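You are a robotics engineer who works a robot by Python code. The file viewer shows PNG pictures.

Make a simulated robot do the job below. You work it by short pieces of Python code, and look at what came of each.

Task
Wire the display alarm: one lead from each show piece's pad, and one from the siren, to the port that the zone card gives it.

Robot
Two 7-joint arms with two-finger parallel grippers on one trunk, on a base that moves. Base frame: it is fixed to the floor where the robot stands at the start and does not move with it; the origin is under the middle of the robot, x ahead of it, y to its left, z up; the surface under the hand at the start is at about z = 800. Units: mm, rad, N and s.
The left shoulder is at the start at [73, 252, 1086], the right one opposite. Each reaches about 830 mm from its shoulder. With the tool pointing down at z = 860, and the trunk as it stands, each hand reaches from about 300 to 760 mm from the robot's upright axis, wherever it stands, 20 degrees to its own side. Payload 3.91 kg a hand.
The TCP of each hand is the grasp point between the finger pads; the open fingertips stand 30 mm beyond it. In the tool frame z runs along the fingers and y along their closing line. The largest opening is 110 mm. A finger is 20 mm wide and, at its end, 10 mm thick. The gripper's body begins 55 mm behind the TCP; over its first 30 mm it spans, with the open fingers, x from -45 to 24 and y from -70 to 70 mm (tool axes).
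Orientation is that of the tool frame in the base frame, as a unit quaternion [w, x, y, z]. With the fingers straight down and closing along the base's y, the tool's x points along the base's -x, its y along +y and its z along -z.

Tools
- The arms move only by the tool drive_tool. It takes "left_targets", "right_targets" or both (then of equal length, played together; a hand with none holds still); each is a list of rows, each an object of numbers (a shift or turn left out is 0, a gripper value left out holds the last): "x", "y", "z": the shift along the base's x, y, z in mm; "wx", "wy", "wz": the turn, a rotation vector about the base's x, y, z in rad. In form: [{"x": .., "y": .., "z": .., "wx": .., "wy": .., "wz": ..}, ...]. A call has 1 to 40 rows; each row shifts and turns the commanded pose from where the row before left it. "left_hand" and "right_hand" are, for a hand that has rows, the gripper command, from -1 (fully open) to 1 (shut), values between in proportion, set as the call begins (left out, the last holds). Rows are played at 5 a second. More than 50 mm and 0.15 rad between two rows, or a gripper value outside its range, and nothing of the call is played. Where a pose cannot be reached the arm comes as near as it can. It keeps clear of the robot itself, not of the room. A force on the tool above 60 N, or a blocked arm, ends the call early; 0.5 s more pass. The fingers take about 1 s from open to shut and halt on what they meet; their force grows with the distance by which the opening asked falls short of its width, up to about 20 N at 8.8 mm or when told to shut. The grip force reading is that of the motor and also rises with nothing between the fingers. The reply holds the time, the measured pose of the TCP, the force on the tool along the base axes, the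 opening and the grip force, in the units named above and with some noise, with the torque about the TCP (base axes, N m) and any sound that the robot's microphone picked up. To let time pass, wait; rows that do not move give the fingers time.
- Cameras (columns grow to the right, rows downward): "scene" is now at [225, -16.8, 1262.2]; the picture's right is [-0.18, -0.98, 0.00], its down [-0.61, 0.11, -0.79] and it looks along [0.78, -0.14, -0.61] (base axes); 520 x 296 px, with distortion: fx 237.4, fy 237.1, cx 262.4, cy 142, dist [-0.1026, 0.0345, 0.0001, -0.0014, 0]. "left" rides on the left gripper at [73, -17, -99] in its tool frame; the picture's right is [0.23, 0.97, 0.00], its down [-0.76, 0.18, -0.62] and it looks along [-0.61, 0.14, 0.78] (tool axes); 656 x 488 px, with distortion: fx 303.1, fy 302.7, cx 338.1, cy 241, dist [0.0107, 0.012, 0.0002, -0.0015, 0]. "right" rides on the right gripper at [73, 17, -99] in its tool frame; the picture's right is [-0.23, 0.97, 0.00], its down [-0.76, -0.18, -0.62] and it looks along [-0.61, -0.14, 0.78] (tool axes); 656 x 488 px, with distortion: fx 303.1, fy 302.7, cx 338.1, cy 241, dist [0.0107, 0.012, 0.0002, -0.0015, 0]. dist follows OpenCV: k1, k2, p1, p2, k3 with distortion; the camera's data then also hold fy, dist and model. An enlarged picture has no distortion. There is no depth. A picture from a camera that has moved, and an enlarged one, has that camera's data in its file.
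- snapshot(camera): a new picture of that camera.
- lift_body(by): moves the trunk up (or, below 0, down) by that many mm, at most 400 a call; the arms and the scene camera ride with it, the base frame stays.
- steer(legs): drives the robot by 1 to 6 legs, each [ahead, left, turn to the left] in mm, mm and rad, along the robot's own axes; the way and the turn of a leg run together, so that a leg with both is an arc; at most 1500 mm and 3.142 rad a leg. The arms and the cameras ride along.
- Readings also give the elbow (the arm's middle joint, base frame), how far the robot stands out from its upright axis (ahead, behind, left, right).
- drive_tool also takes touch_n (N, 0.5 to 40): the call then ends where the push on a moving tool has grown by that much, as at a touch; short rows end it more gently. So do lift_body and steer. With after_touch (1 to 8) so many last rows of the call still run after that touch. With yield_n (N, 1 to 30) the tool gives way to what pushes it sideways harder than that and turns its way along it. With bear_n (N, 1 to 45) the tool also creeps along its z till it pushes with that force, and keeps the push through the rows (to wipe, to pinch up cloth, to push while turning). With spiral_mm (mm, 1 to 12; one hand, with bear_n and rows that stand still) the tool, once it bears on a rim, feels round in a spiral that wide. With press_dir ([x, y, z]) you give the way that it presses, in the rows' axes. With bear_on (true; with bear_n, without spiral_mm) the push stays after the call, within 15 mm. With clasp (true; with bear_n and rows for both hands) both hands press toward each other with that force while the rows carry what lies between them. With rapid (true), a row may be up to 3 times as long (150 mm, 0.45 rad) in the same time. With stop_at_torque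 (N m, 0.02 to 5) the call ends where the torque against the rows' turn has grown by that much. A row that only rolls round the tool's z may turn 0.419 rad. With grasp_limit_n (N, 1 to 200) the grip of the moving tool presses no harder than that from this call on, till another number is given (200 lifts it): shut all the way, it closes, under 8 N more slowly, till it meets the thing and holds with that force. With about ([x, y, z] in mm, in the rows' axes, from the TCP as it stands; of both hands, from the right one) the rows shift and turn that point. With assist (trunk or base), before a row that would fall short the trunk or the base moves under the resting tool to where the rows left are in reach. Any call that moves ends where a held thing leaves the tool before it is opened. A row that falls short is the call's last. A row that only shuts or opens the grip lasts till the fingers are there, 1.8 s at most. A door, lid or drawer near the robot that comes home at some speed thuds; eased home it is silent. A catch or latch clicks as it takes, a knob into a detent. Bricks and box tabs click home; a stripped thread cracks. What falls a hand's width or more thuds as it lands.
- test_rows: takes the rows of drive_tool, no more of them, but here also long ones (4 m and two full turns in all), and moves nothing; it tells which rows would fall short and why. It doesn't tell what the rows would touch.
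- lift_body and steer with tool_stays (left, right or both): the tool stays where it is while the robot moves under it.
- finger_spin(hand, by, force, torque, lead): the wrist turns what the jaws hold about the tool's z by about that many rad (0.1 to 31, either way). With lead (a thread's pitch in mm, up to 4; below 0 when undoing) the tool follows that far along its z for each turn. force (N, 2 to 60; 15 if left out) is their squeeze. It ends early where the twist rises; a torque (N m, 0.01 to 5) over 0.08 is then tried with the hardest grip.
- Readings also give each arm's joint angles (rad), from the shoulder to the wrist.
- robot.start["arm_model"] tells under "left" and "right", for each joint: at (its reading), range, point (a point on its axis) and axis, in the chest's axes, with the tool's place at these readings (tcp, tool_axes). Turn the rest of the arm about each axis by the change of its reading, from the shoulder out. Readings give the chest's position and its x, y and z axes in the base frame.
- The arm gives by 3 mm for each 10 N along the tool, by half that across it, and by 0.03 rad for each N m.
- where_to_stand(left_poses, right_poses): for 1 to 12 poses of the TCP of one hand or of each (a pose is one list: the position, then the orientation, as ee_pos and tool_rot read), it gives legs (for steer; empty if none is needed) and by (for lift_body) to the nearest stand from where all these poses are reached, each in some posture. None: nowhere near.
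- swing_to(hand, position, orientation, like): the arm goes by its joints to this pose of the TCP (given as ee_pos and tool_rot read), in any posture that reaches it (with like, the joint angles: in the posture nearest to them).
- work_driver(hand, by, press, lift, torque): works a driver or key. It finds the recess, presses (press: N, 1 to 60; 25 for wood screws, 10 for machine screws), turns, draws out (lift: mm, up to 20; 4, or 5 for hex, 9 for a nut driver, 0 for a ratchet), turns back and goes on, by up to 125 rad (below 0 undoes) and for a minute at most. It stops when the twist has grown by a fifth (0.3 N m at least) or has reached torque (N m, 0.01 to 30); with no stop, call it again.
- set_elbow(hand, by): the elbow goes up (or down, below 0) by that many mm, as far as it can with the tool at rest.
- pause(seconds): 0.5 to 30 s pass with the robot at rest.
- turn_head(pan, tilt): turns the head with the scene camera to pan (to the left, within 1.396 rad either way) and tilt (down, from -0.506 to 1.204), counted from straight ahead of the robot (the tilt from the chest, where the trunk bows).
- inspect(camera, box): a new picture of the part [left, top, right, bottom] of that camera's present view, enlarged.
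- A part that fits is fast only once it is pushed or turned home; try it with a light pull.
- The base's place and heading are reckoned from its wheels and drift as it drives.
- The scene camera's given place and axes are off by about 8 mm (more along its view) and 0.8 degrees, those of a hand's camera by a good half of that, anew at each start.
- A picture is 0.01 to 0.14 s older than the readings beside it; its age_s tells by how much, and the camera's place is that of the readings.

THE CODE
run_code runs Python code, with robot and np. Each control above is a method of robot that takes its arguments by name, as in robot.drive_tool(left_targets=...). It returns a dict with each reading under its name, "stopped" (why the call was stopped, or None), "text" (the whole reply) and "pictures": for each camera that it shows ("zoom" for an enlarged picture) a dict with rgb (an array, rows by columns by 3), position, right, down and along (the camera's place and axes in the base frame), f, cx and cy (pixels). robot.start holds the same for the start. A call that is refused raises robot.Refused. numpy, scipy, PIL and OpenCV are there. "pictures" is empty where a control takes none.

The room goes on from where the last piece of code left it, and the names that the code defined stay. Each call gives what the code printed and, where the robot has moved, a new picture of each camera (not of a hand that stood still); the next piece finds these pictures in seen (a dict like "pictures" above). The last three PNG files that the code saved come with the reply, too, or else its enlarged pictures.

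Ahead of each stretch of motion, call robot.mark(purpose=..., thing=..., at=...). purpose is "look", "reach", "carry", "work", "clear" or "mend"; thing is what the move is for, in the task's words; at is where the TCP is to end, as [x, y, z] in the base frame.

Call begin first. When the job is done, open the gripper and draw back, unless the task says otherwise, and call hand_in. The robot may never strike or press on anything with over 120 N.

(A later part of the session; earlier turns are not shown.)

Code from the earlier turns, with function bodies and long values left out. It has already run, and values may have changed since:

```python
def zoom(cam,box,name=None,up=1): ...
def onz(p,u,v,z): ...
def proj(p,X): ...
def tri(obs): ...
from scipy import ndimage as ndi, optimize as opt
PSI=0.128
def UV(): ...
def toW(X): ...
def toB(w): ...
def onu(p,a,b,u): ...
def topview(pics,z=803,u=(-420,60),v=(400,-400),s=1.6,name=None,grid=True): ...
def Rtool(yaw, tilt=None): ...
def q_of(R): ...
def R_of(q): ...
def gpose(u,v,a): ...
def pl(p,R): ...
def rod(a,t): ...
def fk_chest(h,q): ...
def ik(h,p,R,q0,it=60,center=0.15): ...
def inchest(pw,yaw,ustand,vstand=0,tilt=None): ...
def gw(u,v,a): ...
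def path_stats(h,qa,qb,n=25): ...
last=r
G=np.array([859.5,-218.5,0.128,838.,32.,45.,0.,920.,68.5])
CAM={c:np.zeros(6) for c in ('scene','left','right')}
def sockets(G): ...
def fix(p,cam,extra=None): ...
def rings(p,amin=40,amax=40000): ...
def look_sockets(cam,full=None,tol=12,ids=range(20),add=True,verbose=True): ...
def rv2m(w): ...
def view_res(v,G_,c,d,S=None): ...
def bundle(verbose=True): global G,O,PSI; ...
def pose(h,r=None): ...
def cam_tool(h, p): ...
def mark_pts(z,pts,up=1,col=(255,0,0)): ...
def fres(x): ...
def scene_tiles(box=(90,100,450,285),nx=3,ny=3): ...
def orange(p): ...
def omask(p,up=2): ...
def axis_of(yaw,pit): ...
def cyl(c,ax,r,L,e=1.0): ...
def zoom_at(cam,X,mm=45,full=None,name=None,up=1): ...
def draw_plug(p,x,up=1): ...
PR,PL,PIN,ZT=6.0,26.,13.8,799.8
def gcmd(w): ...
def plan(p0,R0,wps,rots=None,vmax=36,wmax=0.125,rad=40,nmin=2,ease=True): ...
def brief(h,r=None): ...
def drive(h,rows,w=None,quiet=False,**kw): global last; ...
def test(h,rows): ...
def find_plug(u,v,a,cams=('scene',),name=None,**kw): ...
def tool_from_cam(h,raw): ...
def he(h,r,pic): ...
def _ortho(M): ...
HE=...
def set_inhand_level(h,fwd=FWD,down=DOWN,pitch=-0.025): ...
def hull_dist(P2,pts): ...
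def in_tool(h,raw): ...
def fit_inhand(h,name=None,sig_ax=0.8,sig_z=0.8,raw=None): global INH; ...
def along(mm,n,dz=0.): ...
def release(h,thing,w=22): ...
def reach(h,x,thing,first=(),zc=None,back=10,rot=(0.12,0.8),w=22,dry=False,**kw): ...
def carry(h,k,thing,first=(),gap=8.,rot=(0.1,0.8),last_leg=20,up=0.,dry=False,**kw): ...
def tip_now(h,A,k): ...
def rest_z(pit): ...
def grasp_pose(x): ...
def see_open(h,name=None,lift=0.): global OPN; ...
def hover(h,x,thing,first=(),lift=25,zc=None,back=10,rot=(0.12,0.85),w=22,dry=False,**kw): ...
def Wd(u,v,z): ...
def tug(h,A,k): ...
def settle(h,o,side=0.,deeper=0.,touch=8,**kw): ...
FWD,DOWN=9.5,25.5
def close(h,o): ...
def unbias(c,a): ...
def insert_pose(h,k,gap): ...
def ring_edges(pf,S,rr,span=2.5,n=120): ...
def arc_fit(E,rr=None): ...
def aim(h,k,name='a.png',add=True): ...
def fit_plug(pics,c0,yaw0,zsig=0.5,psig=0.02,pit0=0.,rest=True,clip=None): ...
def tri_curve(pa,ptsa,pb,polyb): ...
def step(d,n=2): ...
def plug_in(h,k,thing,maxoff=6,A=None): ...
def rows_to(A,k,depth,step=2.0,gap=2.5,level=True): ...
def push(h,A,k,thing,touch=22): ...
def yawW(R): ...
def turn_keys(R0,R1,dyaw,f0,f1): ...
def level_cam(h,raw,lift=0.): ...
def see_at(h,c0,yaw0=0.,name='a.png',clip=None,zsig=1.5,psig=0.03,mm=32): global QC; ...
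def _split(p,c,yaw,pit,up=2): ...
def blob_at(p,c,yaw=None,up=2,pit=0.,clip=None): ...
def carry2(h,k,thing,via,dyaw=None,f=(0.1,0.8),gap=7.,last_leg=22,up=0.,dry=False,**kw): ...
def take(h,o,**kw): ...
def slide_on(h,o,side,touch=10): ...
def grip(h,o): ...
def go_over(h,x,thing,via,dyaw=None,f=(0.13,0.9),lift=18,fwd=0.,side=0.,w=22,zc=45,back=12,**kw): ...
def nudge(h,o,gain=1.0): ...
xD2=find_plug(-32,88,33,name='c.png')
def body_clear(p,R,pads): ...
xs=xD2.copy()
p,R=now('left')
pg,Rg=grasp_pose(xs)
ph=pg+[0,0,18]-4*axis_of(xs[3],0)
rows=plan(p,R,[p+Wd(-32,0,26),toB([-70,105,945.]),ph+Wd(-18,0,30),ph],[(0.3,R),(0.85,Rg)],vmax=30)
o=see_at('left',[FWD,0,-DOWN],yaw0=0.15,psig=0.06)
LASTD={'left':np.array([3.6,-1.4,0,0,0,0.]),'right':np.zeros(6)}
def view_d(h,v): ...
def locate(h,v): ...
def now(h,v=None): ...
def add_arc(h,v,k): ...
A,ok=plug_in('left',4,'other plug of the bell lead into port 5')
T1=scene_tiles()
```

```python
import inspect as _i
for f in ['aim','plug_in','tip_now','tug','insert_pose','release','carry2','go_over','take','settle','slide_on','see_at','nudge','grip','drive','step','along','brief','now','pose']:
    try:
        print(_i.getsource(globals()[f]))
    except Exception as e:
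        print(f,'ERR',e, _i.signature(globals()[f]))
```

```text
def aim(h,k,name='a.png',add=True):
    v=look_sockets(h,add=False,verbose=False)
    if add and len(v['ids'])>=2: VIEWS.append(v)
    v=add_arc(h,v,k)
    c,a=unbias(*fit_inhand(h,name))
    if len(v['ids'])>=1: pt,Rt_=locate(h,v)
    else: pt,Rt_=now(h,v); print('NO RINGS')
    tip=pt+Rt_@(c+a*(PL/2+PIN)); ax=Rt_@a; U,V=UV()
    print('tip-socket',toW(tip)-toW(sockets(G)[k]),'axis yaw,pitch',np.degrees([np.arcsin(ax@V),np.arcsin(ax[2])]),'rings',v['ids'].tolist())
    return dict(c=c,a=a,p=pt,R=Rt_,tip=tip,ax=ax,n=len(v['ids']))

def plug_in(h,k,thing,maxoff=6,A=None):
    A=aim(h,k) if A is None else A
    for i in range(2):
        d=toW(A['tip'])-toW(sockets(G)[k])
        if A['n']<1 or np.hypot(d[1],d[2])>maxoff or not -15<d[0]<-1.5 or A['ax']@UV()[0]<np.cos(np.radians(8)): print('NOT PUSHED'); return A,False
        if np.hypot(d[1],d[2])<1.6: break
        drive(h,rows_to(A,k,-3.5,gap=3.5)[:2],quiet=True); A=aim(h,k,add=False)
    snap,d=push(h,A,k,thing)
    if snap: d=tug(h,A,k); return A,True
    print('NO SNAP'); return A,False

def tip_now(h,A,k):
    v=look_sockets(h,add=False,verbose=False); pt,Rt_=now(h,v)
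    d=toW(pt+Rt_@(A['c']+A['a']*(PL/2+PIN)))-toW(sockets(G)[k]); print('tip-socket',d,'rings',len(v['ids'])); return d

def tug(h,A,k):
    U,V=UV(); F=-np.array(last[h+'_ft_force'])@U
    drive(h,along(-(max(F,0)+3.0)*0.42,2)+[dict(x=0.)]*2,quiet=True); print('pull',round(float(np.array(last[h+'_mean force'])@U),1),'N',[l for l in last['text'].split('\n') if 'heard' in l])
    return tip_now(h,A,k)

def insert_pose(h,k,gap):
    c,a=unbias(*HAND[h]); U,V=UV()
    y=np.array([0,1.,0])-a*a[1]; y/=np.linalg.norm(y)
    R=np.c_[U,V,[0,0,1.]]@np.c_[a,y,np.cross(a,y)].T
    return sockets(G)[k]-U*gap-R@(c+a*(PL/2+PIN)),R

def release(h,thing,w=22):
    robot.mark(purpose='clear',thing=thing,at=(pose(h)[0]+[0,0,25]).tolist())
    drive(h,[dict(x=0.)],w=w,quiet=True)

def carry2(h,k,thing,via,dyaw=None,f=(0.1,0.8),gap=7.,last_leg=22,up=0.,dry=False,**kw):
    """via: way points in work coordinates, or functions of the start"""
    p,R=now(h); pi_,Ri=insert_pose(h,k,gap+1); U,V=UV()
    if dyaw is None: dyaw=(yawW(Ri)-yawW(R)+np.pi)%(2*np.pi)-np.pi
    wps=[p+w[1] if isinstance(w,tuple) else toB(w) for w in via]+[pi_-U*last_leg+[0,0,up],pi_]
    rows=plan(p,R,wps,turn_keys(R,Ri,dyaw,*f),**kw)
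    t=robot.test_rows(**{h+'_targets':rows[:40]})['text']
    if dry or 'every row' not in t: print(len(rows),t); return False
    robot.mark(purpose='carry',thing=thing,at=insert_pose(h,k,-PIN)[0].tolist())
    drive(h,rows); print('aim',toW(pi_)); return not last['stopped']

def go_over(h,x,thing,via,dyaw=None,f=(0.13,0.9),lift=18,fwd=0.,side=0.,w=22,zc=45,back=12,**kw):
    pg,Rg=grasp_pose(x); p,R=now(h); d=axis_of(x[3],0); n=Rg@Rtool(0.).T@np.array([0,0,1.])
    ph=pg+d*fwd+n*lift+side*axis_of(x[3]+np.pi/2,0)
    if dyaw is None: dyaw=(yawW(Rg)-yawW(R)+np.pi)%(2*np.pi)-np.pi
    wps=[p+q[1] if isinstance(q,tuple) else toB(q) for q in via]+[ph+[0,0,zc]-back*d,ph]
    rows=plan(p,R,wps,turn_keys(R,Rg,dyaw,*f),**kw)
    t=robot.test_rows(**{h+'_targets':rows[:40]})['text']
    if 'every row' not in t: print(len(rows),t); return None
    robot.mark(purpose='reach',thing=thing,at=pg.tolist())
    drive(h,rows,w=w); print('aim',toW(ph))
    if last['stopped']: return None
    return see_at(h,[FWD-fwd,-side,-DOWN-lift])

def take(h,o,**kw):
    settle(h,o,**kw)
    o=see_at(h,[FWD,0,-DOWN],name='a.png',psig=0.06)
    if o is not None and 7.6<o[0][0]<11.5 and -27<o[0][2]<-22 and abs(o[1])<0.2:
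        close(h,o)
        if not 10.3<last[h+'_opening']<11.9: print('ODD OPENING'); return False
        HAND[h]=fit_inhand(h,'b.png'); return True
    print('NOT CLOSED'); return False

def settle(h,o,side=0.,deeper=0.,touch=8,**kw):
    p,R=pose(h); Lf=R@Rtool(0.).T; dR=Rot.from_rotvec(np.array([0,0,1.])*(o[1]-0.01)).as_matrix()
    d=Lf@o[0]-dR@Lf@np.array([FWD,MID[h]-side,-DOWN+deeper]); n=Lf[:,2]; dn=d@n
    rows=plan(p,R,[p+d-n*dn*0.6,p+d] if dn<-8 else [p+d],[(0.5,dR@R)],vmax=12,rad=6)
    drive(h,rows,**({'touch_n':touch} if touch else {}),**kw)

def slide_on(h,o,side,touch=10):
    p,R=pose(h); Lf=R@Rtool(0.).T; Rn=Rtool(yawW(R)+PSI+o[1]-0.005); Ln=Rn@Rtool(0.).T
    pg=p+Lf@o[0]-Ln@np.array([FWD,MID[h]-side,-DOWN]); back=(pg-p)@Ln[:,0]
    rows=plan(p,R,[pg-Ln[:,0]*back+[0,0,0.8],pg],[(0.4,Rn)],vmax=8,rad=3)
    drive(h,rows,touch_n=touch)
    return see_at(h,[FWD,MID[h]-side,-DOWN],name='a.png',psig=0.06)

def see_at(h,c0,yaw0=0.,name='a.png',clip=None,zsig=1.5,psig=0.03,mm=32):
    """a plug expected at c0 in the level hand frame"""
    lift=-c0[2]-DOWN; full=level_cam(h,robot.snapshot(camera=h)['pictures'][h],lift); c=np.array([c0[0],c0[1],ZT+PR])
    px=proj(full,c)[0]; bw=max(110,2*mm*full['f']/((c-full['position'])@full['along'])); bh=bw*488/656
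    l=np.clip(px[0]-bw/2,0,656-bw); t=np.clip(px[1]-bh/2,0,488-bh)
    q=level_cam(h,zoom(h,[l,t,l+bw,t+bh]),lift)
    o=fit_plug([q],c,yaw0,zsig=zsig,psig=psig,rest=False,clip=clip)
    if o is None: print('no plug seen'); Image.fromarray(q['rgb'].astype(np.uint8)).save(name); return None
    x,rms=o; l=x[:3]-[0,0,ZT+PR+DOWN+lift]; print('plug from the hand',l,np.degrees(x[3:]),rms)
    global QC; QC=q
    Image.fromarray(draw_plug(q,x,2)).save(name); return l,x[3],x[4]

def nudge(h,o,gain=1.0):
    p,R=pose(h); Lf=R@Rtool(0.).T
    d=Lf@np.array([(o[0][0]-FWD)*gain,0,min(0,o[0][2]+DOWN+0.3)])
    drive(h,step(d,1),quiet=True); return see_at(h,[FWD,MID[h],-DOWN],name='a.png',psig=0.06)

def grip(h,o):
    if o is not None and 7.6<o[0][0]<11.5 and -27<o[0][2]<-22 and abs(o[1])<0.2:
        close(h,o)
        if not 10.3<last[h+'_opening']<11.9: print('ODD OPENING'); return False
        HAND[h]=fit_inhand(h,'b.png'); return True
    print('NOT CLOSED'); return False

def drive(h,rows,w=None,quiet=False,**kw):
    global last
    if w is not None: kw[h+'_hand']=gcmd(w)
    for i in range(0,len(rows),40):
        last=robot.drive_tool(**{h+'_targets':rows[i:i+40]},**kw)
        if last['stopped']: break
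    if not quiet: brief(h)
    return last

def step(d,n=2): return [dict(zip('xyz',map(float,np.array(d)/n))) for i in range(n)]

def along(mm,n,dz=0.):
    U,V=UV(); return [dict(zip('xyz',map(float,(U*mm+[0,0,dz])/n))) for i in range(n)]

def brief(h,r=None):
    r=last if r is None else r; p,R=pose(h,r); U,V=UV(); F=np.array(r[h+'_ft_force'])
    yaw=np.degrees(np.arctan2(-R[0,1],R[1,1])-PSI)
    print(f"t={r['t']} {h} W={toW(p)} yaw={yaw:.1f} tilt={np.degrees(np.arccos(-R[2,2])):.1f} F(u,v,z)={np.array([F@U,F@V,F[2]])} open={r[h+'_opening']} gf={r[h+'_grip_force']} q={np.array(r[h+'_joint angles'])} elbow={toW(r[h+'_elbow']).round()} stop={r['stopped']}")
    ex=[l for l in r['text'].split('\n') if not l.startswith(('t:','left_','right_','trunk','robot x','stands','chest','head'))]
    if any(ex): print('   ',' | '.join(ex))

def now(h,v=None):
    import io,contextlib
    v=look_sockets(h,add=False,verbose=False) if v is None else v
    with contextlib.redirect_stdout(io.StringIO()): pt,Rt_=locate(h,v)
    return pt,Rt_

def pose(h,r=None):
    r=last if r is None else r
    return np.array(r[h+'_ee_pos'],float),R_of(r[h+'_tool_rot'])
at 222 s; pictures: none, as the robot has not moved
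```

```python
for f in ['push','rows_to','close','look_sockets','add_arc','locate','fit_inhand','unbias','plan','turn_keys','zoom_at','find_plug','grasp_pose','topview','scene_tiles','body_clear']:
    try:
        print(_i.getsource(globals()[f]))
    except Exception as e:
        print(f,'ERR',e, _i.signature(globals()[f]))
zoom_at('left',sockets(G)[4],45,'a.png')
zoom_at('scene',sockets(G)[4],90,'b.png')
print(pose('left'), last['left_ft_force'])
```

```text
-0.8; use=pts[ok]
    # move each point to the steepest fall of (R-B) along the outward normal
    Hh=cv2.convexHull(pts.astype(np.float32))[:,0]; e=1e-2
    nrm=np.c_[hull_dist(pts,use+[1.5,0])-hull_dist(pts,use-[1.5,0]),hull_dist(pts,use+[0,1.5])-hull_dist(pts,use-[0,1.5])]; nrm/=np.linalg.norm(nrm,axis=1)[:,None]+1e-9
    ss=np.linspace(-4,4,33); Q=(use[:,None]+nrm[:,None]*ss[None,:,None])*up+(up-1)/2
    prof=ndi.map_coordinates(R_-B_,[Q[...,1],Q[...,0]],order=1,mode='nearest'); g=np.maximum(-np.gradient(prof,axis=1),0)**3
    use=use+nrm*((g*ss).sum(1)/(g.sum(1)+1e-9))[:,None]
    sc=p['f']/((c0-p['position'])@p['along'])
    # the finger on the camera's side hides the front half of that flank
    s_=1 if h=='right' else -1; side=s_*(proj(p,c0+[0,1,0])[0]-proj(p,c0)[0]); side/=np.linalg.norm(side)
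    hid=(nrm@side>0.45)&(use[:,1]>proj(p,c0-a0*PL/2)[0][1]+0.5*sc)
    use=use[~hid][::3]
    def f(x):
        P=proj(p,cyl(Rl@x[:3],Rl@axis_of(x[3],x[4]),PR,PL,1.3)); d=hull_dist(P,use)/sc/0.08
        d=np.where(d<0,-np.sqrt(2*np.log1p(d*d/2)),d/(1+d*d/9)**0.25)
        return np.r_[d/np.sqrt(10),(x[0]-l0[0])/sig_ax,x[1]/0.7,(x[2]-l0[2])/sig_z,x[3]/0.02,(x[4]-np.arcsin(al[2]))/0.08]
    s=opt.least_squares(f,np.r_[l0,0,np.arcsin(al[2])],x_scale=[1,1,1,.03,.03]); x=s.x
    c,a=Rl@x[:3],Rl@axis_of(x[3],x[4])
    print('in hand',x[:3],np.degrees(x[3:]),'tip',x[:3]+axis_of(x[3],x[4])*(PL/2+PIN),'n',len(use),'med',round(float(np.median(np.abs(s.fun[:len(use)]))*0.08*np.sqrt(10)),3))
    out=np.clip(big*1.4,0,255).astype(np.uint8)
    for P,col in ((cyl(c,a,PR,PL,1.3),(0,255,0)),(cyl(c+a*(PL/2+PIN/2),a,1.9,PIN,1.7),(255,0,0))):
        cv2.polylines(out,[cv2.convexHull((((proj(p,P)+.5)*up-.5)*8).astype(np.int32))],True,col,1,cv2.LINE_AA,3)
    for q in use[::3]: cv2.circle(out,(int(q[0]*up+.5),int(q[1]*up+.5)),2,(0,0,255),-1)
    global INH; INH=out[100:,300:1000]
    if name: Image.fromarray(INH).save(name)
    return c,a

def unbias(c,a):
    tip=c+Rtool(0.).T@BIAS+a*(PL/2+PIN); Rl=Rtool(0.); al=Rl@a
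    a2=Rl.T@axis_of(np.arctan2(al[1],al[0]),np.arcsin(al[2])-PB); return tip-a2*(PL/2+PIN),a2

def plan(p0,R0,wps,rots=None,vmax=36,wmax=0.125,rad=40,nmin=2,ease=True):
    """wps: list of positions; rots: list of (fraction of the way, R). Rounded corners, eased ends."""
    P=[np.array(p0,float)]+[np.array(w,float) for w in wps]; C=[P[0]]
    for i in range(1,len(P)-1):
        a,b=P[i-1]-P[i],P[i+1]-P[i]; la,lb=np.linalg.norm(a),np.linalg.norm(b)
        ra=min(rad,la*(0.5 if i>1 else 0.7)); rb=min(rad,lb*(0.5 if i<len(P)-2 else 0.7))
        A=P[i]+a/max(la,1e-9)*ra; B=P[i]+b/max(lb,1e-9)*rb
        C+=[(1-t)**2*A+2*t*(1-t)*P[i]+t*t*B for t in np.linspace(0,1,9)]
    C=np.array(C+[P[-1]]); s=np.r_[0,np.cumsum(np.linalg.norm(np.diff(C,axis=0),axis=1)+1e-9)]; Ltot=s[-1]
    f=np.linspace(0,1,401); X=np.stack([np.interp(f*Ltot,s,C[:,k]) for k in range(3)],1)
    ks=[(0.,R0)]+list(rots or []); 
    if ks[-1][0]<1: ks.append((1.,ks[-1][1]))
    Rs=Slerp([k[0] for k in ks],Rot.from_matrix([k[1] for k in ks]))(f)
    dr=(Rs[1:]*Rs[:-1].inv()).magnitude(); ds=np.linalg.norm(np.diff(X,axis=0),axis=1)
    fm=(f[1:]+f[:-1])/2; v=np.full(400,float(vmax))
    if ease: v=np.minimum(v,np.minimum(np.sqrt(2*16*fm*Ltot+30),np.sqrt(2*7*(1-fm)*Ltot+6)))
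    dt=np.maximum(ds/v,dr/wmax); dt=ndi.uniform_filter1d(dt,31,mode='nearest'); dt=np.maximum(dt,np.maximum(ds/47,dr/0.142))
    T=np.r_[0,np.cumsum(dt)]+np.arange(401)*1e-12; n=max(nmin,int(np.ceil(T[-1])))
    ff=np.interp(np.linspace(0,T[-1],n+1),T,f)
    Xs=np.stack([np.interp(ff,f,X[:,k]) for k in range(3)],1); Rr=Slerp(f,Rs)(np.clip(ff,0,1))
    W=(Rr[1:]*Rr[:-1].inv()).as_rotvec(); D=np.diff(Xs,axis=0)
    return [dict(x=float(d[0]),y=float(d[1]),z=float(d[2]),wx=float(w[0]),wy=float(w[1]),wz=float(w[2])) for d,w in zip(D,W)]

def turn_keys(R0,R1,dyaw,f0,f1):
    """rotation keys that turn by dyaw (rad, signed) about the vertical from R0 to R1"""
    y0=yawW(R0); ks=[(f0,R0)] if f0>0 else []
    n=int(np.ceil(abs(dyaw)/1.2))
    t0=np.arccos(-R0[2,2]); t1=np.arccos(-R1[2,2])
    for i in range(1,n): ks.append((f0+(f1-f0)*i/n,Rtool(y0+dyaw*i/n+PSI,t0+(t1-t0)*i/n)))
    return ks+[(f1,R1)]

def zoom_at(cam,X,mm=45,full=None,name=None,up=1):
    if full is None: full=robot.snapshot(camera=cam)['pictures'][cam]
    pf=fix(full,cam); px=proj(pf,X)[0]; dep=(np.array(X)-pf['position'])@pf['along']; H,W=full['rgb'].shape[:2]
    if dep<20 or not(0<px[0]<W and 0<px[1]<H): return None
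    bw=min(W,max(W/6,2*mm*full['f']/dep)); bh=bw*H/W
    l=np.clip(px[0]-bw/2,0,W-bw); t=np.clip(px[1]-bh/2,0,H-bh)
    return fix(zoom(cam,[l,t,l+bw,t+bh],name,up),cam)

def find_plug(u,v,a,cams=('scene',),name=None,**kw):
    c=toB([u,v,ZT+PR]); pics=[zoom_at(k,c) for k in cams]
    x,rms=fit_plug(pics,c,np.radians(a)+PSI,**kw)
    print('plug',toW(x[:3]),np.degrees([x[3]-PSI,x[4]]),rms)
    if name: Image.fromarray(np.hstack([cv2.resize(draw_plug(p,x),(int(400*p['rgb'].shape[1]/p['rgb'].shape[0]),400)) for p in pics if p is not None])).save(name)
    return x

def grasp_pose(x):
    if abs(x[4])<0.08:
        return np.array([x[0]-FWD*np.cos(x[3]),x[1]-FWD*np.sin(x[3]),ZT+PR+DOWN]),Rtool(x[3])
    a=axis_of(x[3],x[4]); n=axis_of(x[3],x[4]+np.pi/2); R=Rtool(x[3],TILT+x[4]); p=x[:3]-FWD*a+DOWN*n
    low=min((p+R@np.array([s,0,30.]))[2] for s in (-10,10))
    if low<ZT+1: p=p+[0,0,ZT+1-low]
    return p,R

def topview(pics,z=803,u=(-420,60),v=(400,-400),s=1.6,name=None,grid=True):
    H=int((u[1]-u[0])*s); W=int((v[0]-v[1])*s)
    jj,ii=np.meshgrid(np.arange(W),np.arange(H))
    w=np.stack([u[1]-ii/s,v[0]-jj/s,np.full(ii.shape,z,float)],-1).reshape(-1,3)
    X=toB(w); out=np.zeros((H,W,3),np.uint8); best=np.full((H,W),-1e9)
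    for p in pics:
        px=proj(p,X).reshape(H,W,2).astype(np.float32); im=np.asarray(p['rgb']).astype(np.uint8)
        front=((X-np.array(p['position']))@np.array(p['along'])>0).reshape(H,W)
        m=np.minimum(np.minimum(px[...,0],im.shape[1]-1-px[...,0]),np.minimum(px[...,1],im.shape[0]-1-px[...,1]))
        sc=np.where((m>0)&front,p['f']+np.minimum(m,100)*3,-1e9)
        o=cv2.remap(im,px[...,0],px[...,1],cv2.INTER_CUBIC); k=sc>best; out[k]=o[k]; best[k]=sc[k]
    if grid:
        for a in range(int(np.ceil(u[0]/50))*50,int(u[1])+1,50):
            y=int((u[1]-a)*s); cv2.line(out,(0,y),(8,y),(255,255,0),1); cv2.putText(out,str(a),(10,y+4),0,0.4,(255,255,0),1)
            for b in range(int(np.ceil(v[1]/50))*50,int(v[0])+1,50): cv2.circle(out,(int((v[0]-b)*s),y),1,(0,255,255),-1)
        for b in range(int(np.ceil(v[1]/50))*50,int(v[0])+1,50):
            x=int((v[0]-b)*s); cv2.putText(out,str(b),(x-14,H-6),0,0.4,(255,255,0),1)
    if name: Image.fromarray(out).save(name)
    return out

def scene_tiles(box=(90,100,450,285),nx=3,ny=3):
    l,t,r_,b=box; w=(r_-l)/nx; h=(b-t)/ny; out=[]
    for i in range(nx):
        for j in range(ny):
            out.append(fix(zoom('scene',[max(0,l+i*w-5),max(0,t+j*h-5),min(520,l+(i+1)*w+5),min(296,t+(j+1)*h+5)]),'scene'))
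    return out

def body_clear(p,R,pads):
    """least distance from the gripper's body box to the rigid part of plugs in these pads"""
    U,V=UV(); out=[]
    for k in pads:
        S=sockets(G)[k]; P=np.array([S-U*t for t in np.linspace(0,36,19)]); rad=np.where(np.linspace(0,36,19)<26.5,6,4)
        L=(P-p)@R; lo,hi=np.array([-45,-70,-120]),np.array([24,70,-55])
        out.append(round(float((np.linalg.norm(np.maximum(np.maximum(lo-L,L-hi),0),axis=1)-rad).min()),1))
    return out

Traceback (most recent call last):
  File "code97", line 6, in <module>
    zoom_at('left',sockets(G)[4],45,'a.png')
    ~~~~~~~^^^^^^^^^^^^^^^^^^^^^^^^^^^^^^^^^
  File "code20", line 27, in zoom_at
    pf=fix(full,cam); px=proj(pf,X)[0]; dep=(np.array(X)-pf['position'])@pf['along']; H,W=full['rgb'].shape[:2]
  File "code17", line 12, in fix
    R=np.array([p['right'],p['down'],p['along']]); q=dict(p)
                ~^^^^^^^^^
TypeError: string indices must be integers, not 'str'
at 222 s; pictures: none, as the robot has not moved
```

```python
zoom_at('left',sockets(G)[4],35,name='a.png',up=2)
zoom_at('scene',sockets(G)[4],90,name='b.png',up=2)
zoom('left',[0,0,656,488],'c.png',2)
print(pose('left'), last['left_ft_force'])
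```

```text
(array([ 822.8, -202.3,  855.9]), array([[-0.94, -0.12,  0.31],
       [-0.11,  0.99,  0.04],
       [-0.31,  0.01, -0.95]])) [-3.3, 0.1, 0.6]
at 222 s; pictures: a.png, b.png, c.png
```

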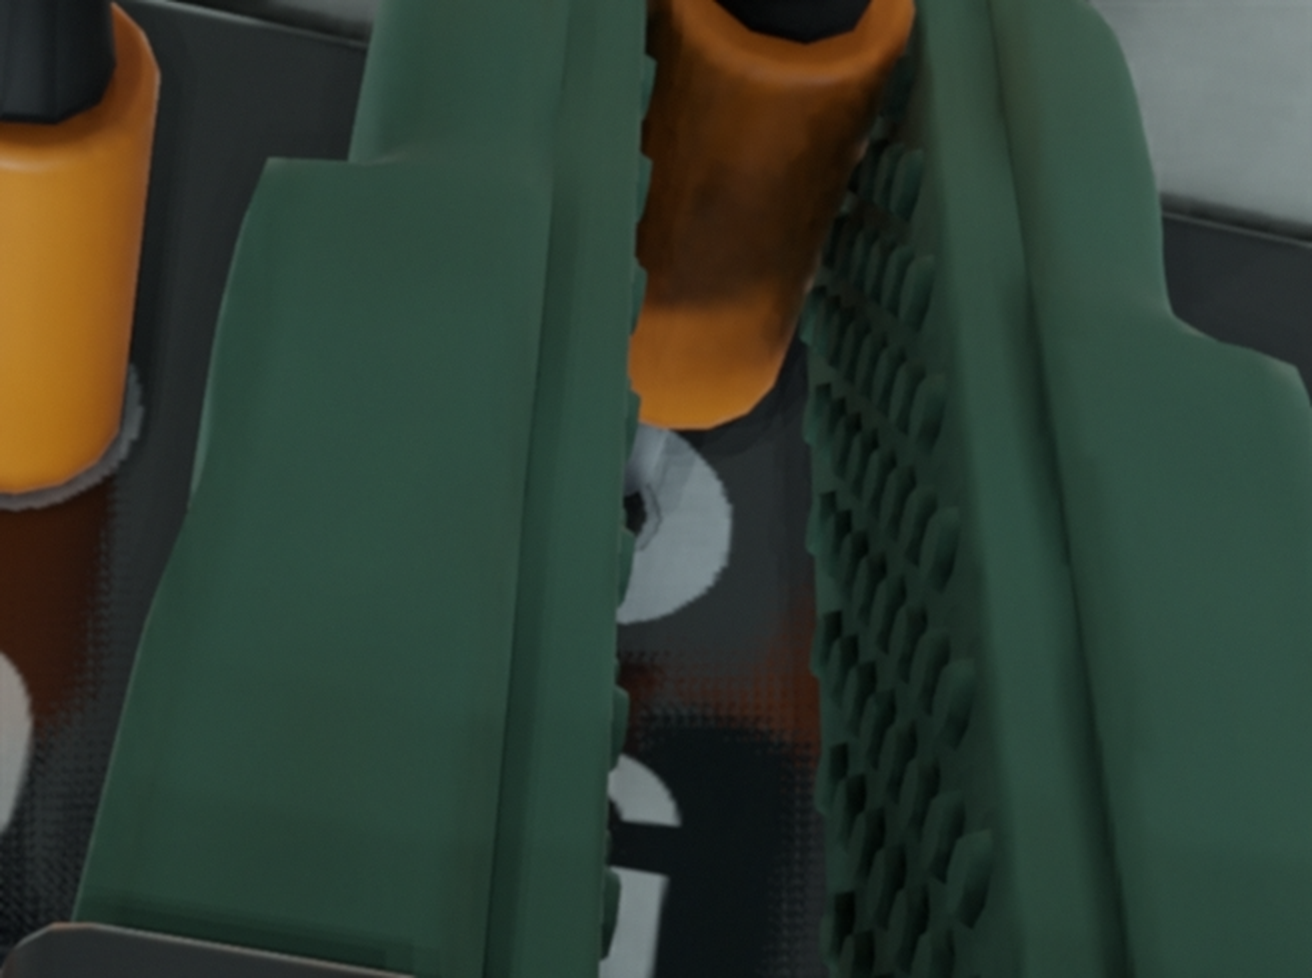

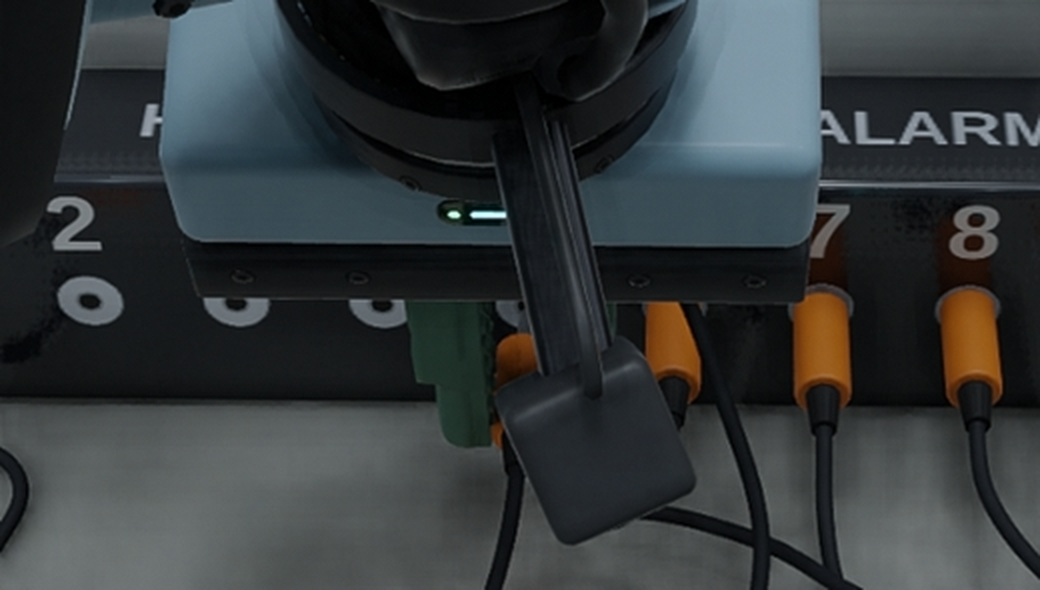

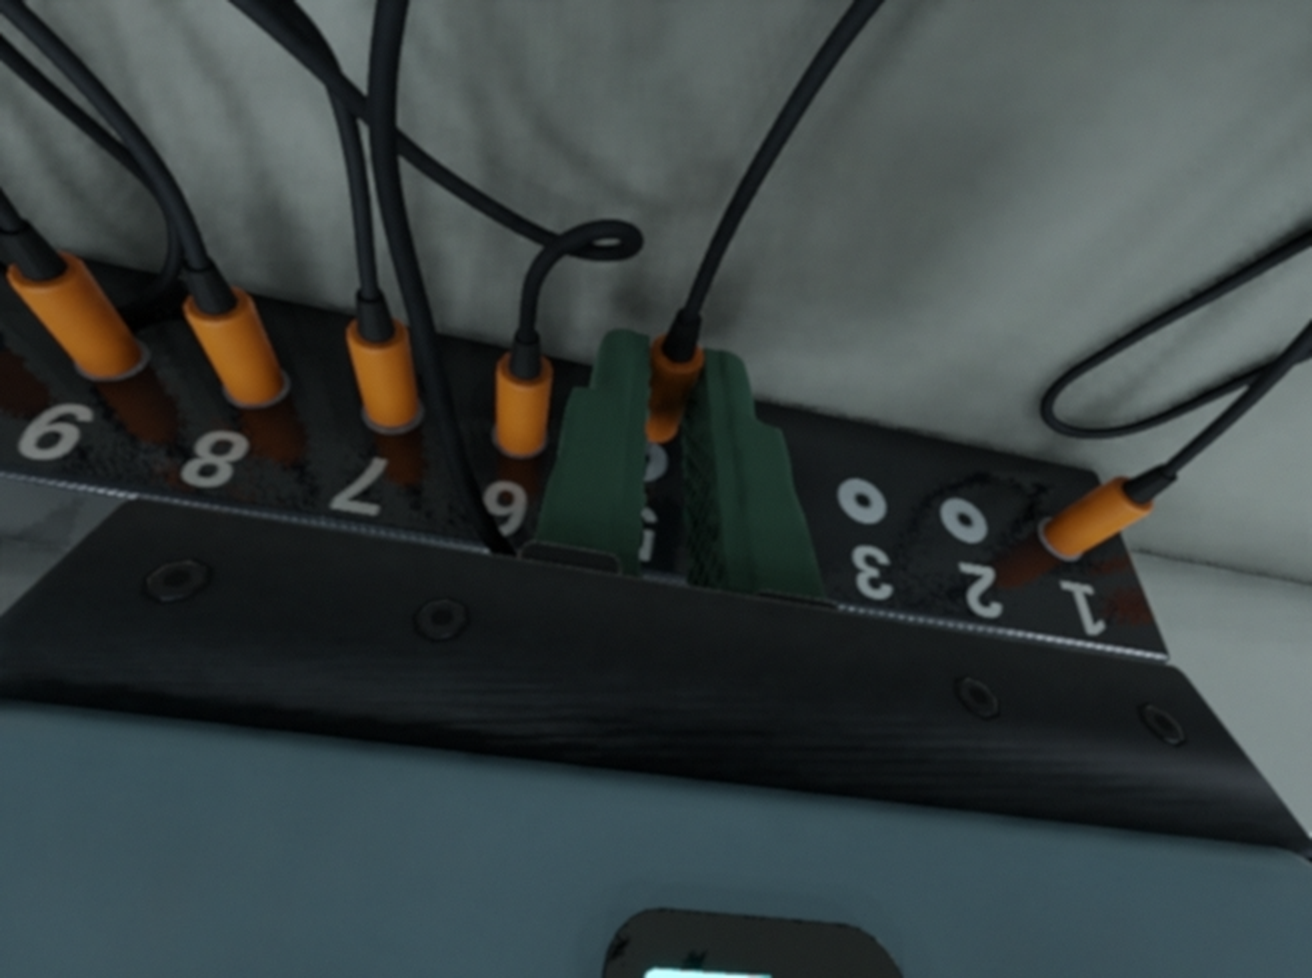

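```python
robot.mark(purpose='mend',thing='bell lead plug at port 5',at=insert_pose('left',4,-PIN)[0].tolist())
drive('left',step(Wd(-2.5,0,0.3),1)+step(Wd(-1.5,0,1.7),1))
A=aim('left',4,add=False)
zoom_at('left',sockets(G)[4],30,name='b.png',up=1.5);
```

```text
t=222.7 left W=[-42.47  14.82 858.2 ] yaw=0.3 tilt=18.7 F(u,v,z)=[-0.76  0.39 -1.1 ] open=10.7 gf=19.8 q=[ 2.13  0.19 -1.76  1.29 -1.8   1.26 -1.98] elbow=[-269.  269. 1087.] stop=None
    left joints allow a turn about the tool's z of: [1.047, -5.411]
arc [ 0.09 -0.17] 32
in hand [ 12.42  -0.29 -26.56] [-0.6  3.2] tip [ 39.17  -0.57 -25.07] n 131 med 0.026
view corr [ 3.71 -0.58 -1.09] [ 0.01 -0.01  0.05] rms 0.019 n 3
tip-socket [-3.46  1.57  1.12] axis yaw,pitch [-0.14  0.44] rings [1, 2, 4]
at 223 s; pictures: scene, left, a.png, b.png
```

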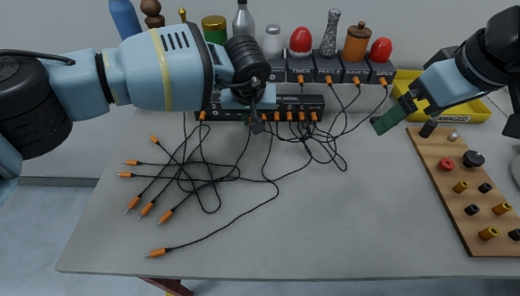

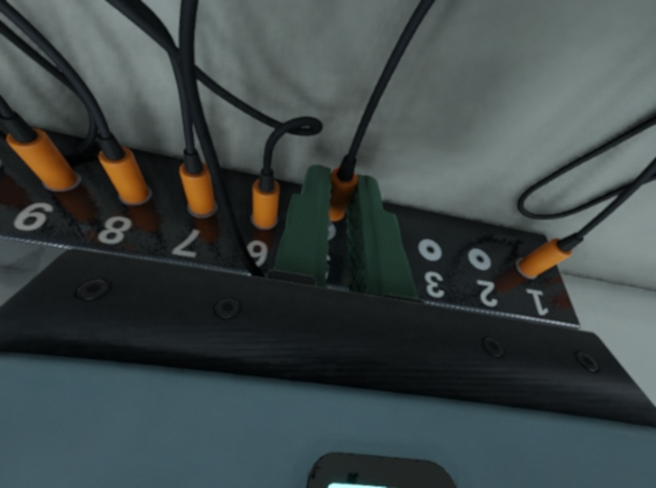

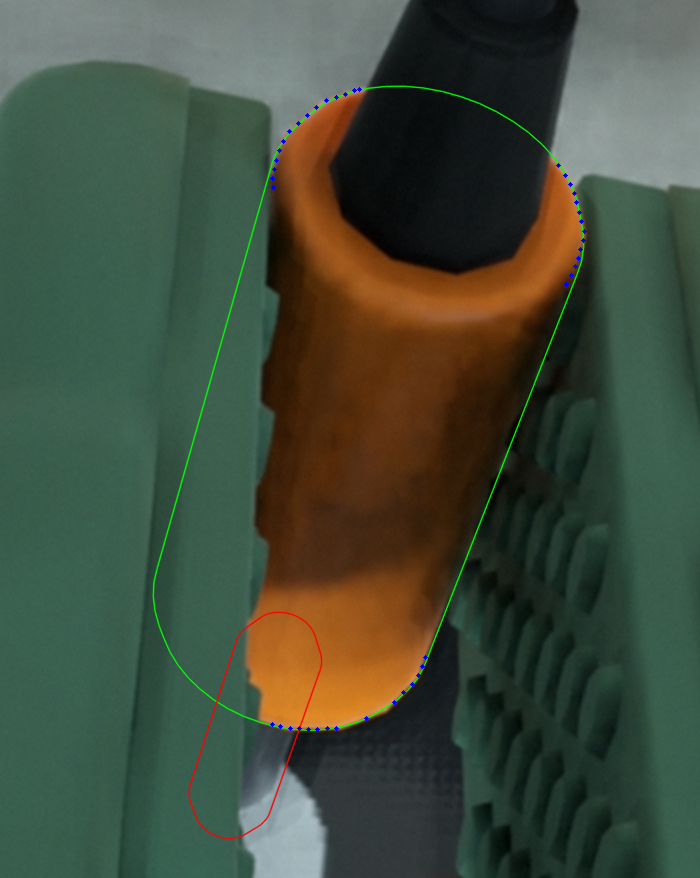

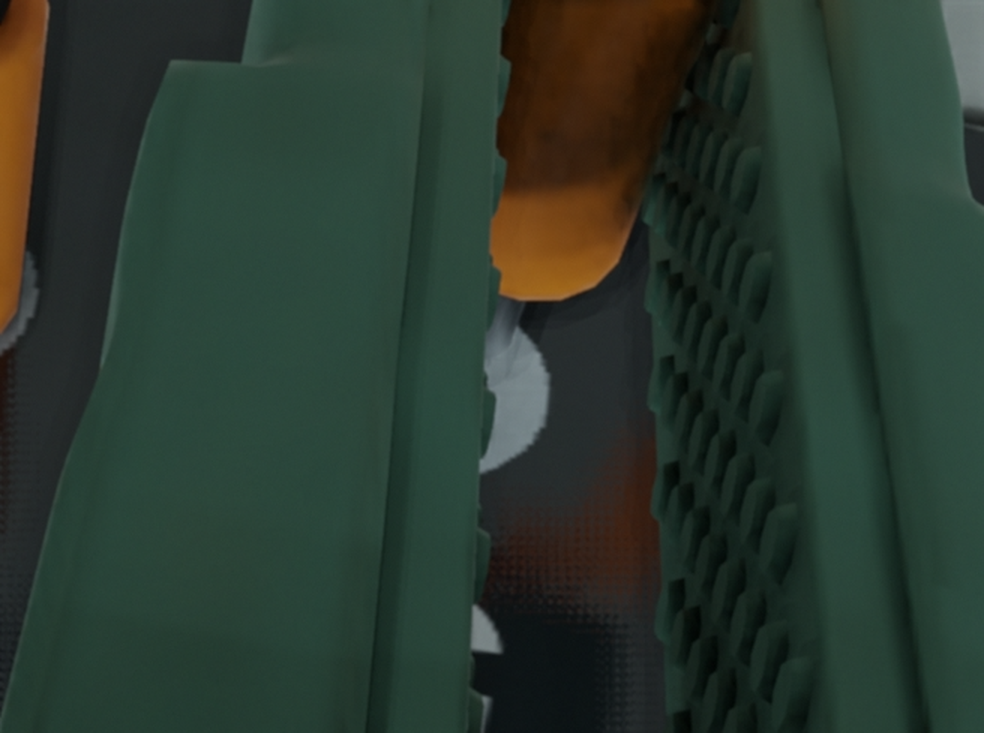

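```python
A2=dict(A); A2['tip']=A['tip']-Wd(0,0.2,0.8); A2['ax']=UV()[0]
snap,d=push('left',A2,4,'bell lead plug into port 5')
print(snap,d)
if snap: tug('left',A,4)
zoom_at('left',sockets(G)[4],35,name='b.png',up=1.5);
```

```text
t=224.4 left W=[-32.21  13.9  857.7 ] yaw=0.3 tilt=18.5 F(u,v,z)=[-3.59  0.29 -1.2 ] open=10.7 gf=19.6 q=[ 2.12  0.16 -1.75  1.23 -1.79  1.26 -2.03] elbow=[-272.  259. 1088.] stop=None
    left joints allow a turn about the tool's z of: [0.873, -5.411]
tip-socket [ 6.88 -0.26  1.45] rings 2
t=226.0 left W=[-23.57  14.67 857.3 ] yaw=0.3 tilt=18.1 F(u,v,z)=[-12.43   3.17  -0.3 ] open=10.7 gf=19.8 q=[ 2.12  0.14 -1.75  1.17 -1.77  1.25 -2.07] elbow=[-271.  248. 1084.] stop=None
    left joints allow a turn about the tool's z of: [0.873, -5.411] | heard: snap
tip-socket [14.18 -0.02  0.84] rings 2
True [14.18 -0.02  0.84]
pull 1.0 N []
tip-socket [13.84 -0.19  1.22] rings 2
at 227 s; pictures: scene, left, b.png
```

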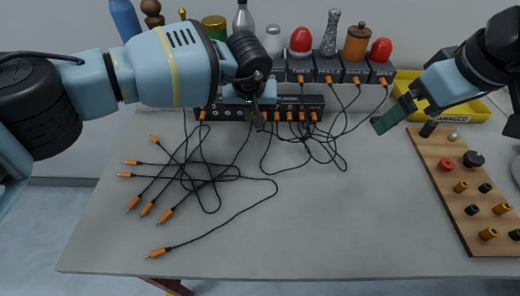

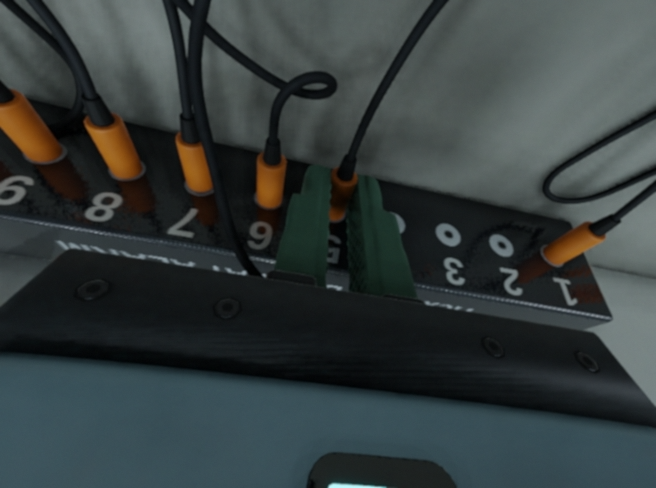

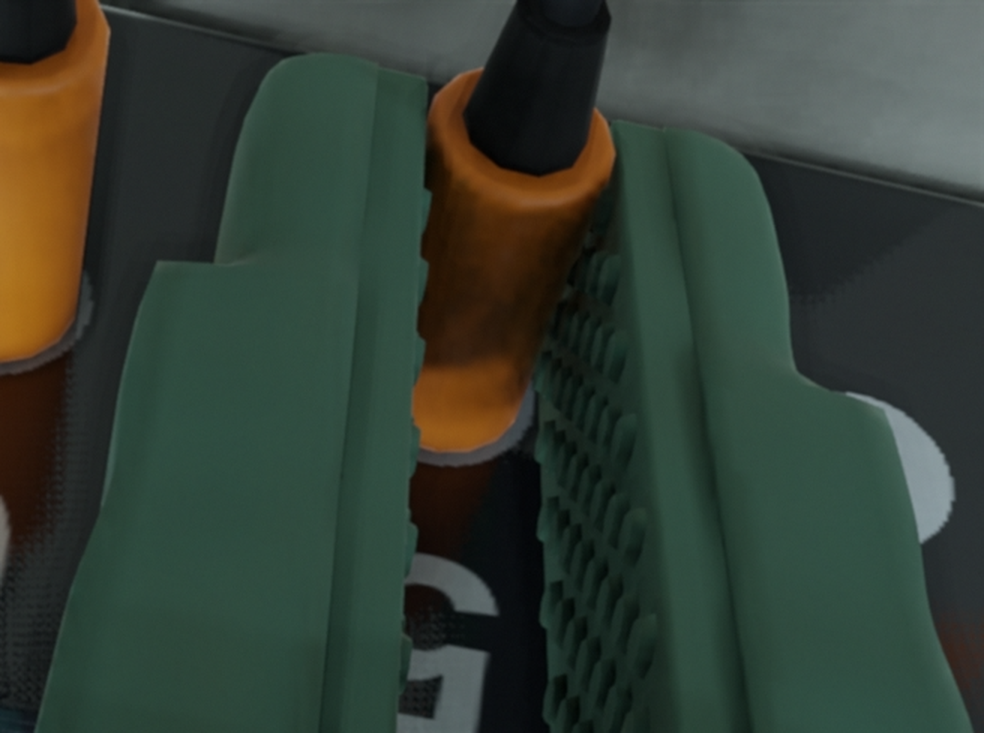

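```python
T1=scene_tiles(); topview(T1,z=803,u=(-400,60),v=(380,-180),s=2.2,name='b.png');
```

```text
at 227 s; pictures: b.png
```

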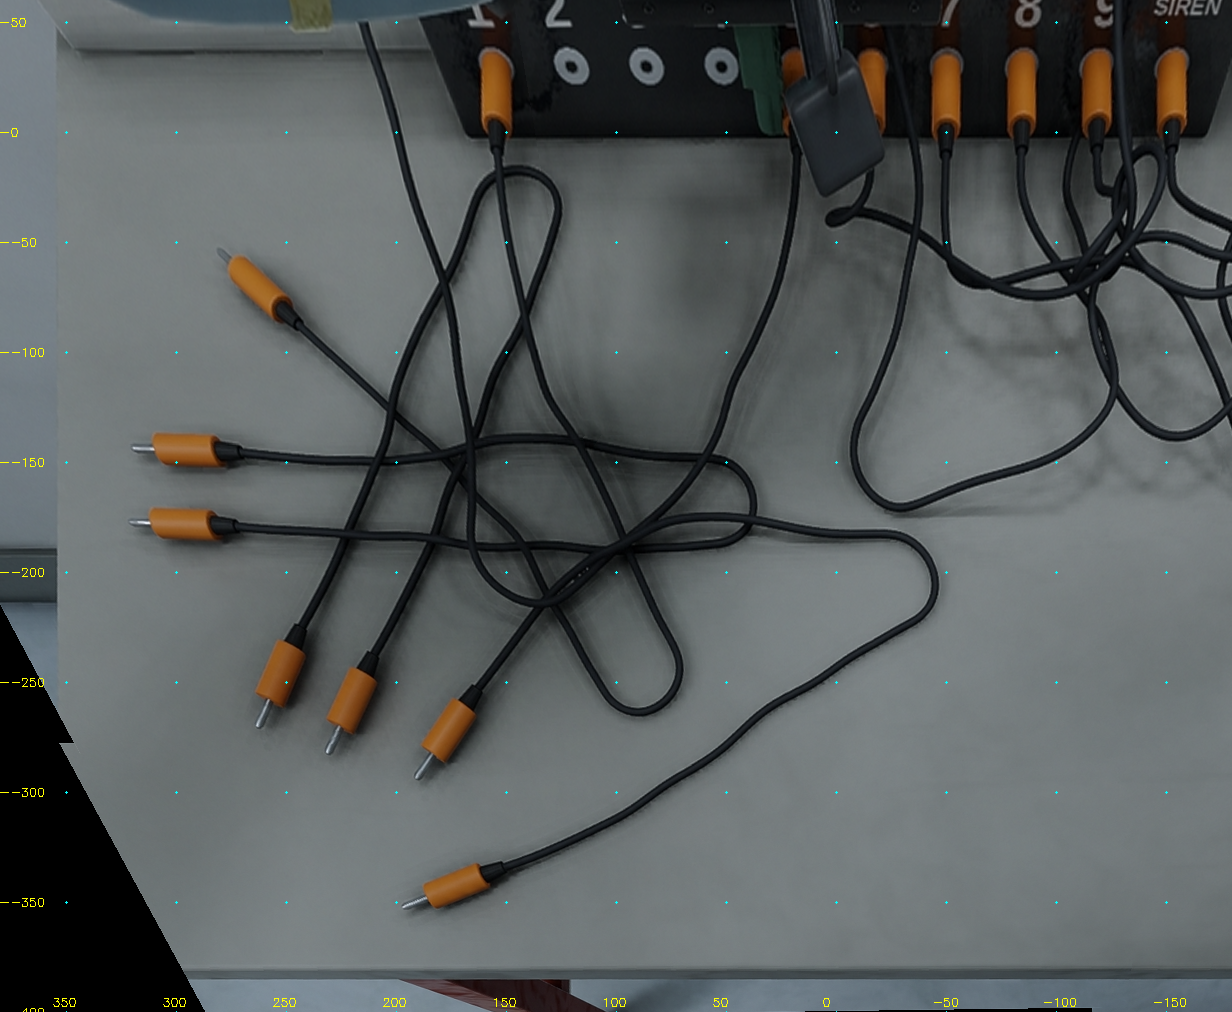

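```python
zoom_at('scene',toB([-185,95,803]),70,name='a.png',up=2.4)
zoom_at('scene',toB([-155,175,803]),70,name='b.png',up=2.4)
zoom_at('scene',toB([-70,150,803]),80,name='c.png',up=2.4);
```

```text
at 227 s; pictures: a.png, b.png, c.png
```

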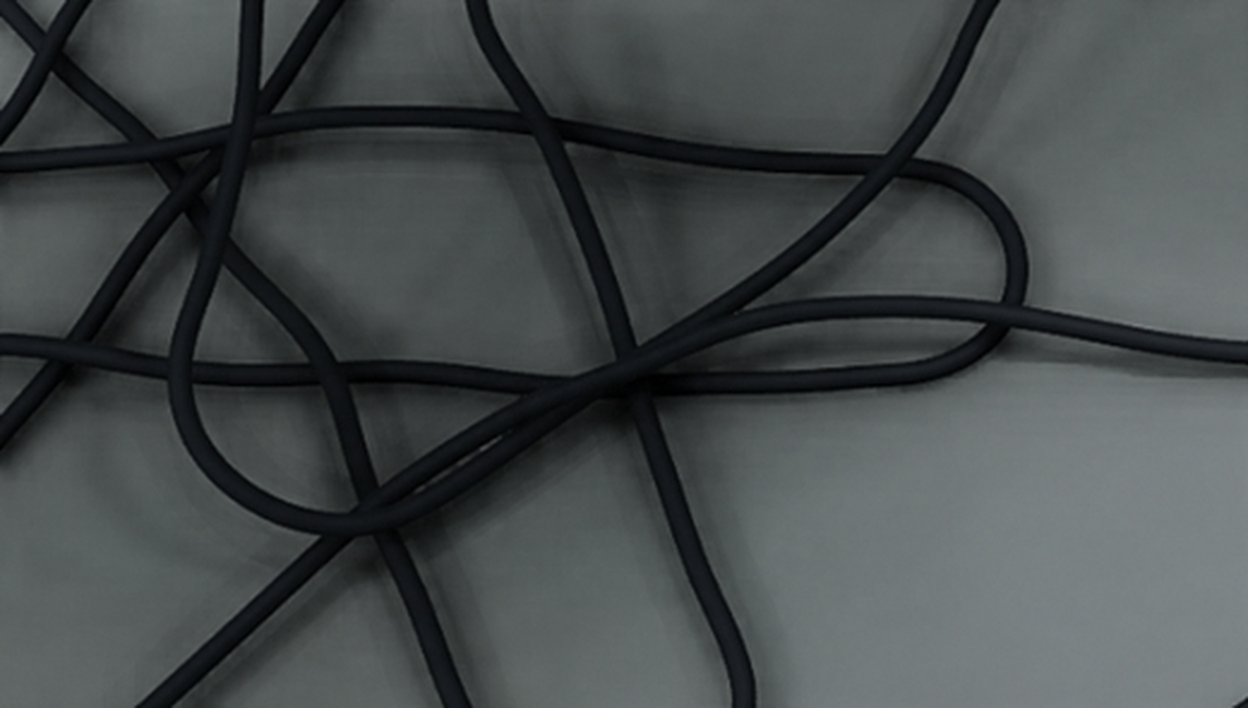

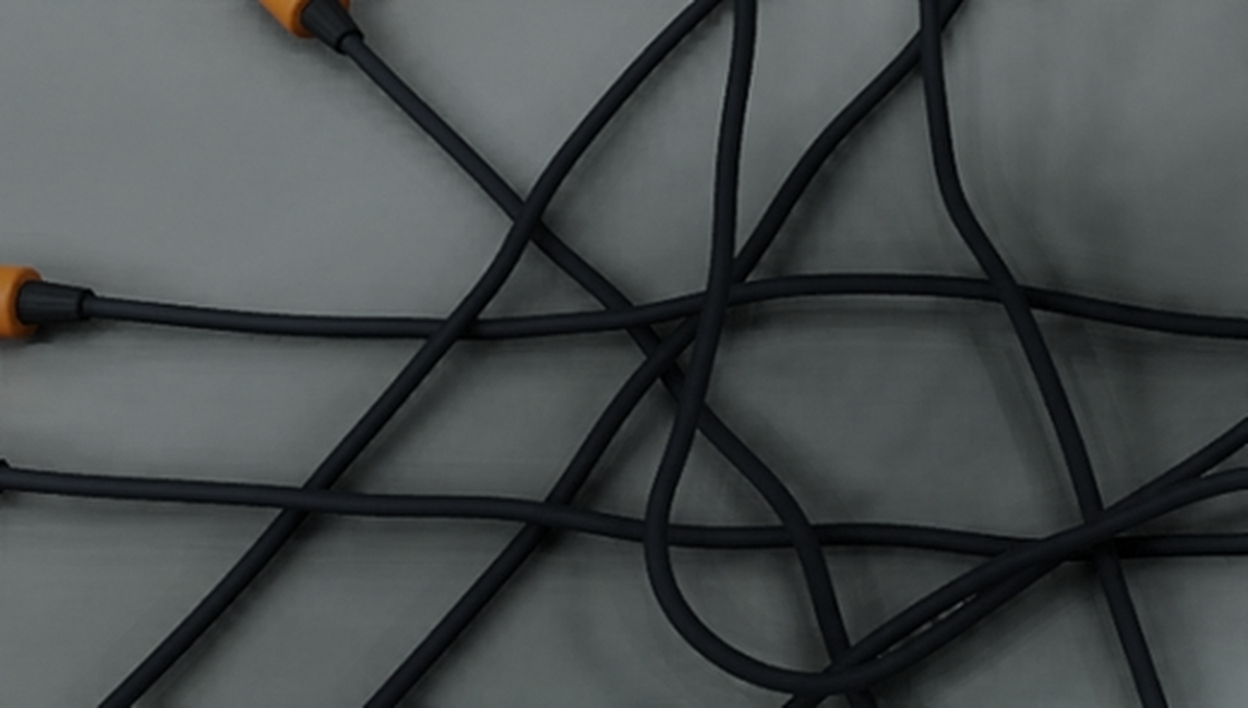

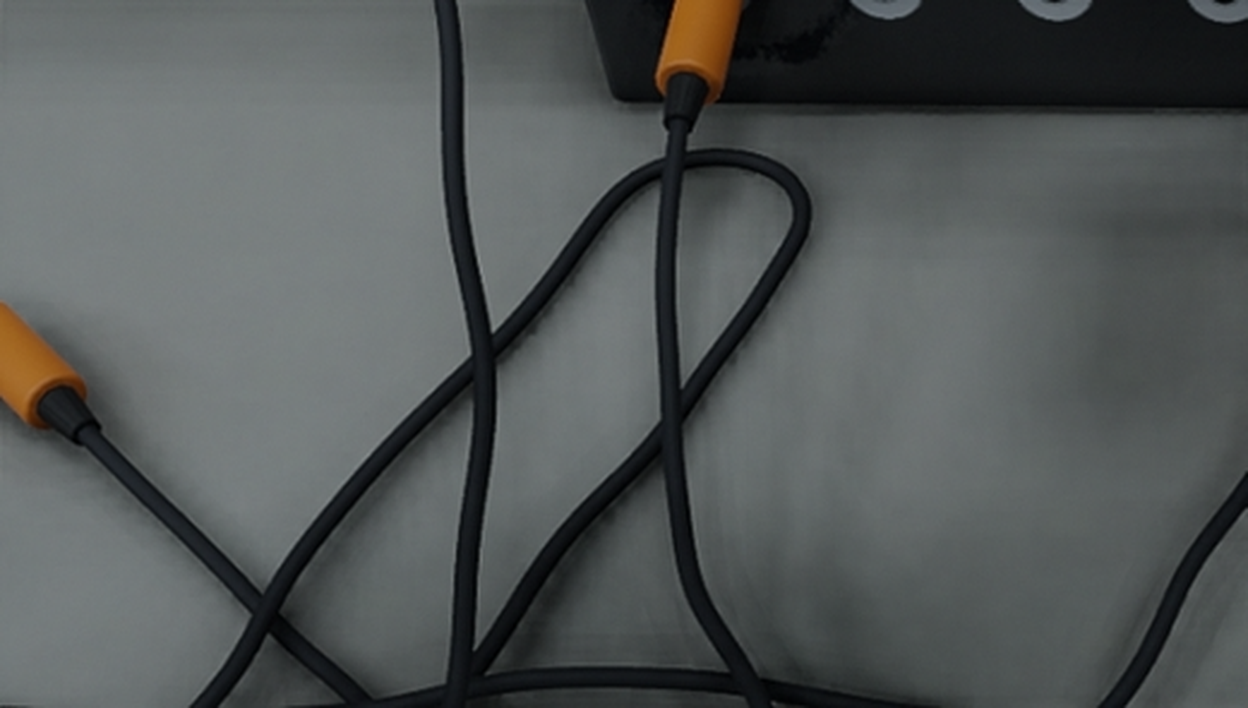

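```python
x=find_plug(-272,176,143,name='b.png')
release('left','bell lead plug',w=19)
o=go_over('left',x,'salt shaker lead, first plug',[('d',Wd(-22,0,30)),[-130,50,925]])
```

```text
plug [-272.87  175.21  804.91] [146.04   0.22] [0.14]
t=233.1 left W=[-262.65  168.67  847.5 ] yaw=146.0 tilt=19.9 F(u,v,z)=[ 0.2  -0.02  0.5 ] open=21.6 gf=0.0 q=[ 2.19  0.64 -1.86  1.94 -1.38  1.59  0.66] elbow=[-326.  409. 1105.] stop=None
    left joints allow a turn about the tool's z of: [3.665, -2.618]
aim [-264.99  169.9   848.3 ]
plug from the hand [ 13.8    1.07 -42.84] [-0.31  1.48] [0.17]
at 233 s; pictures: scene, left, b.png, a.png
```

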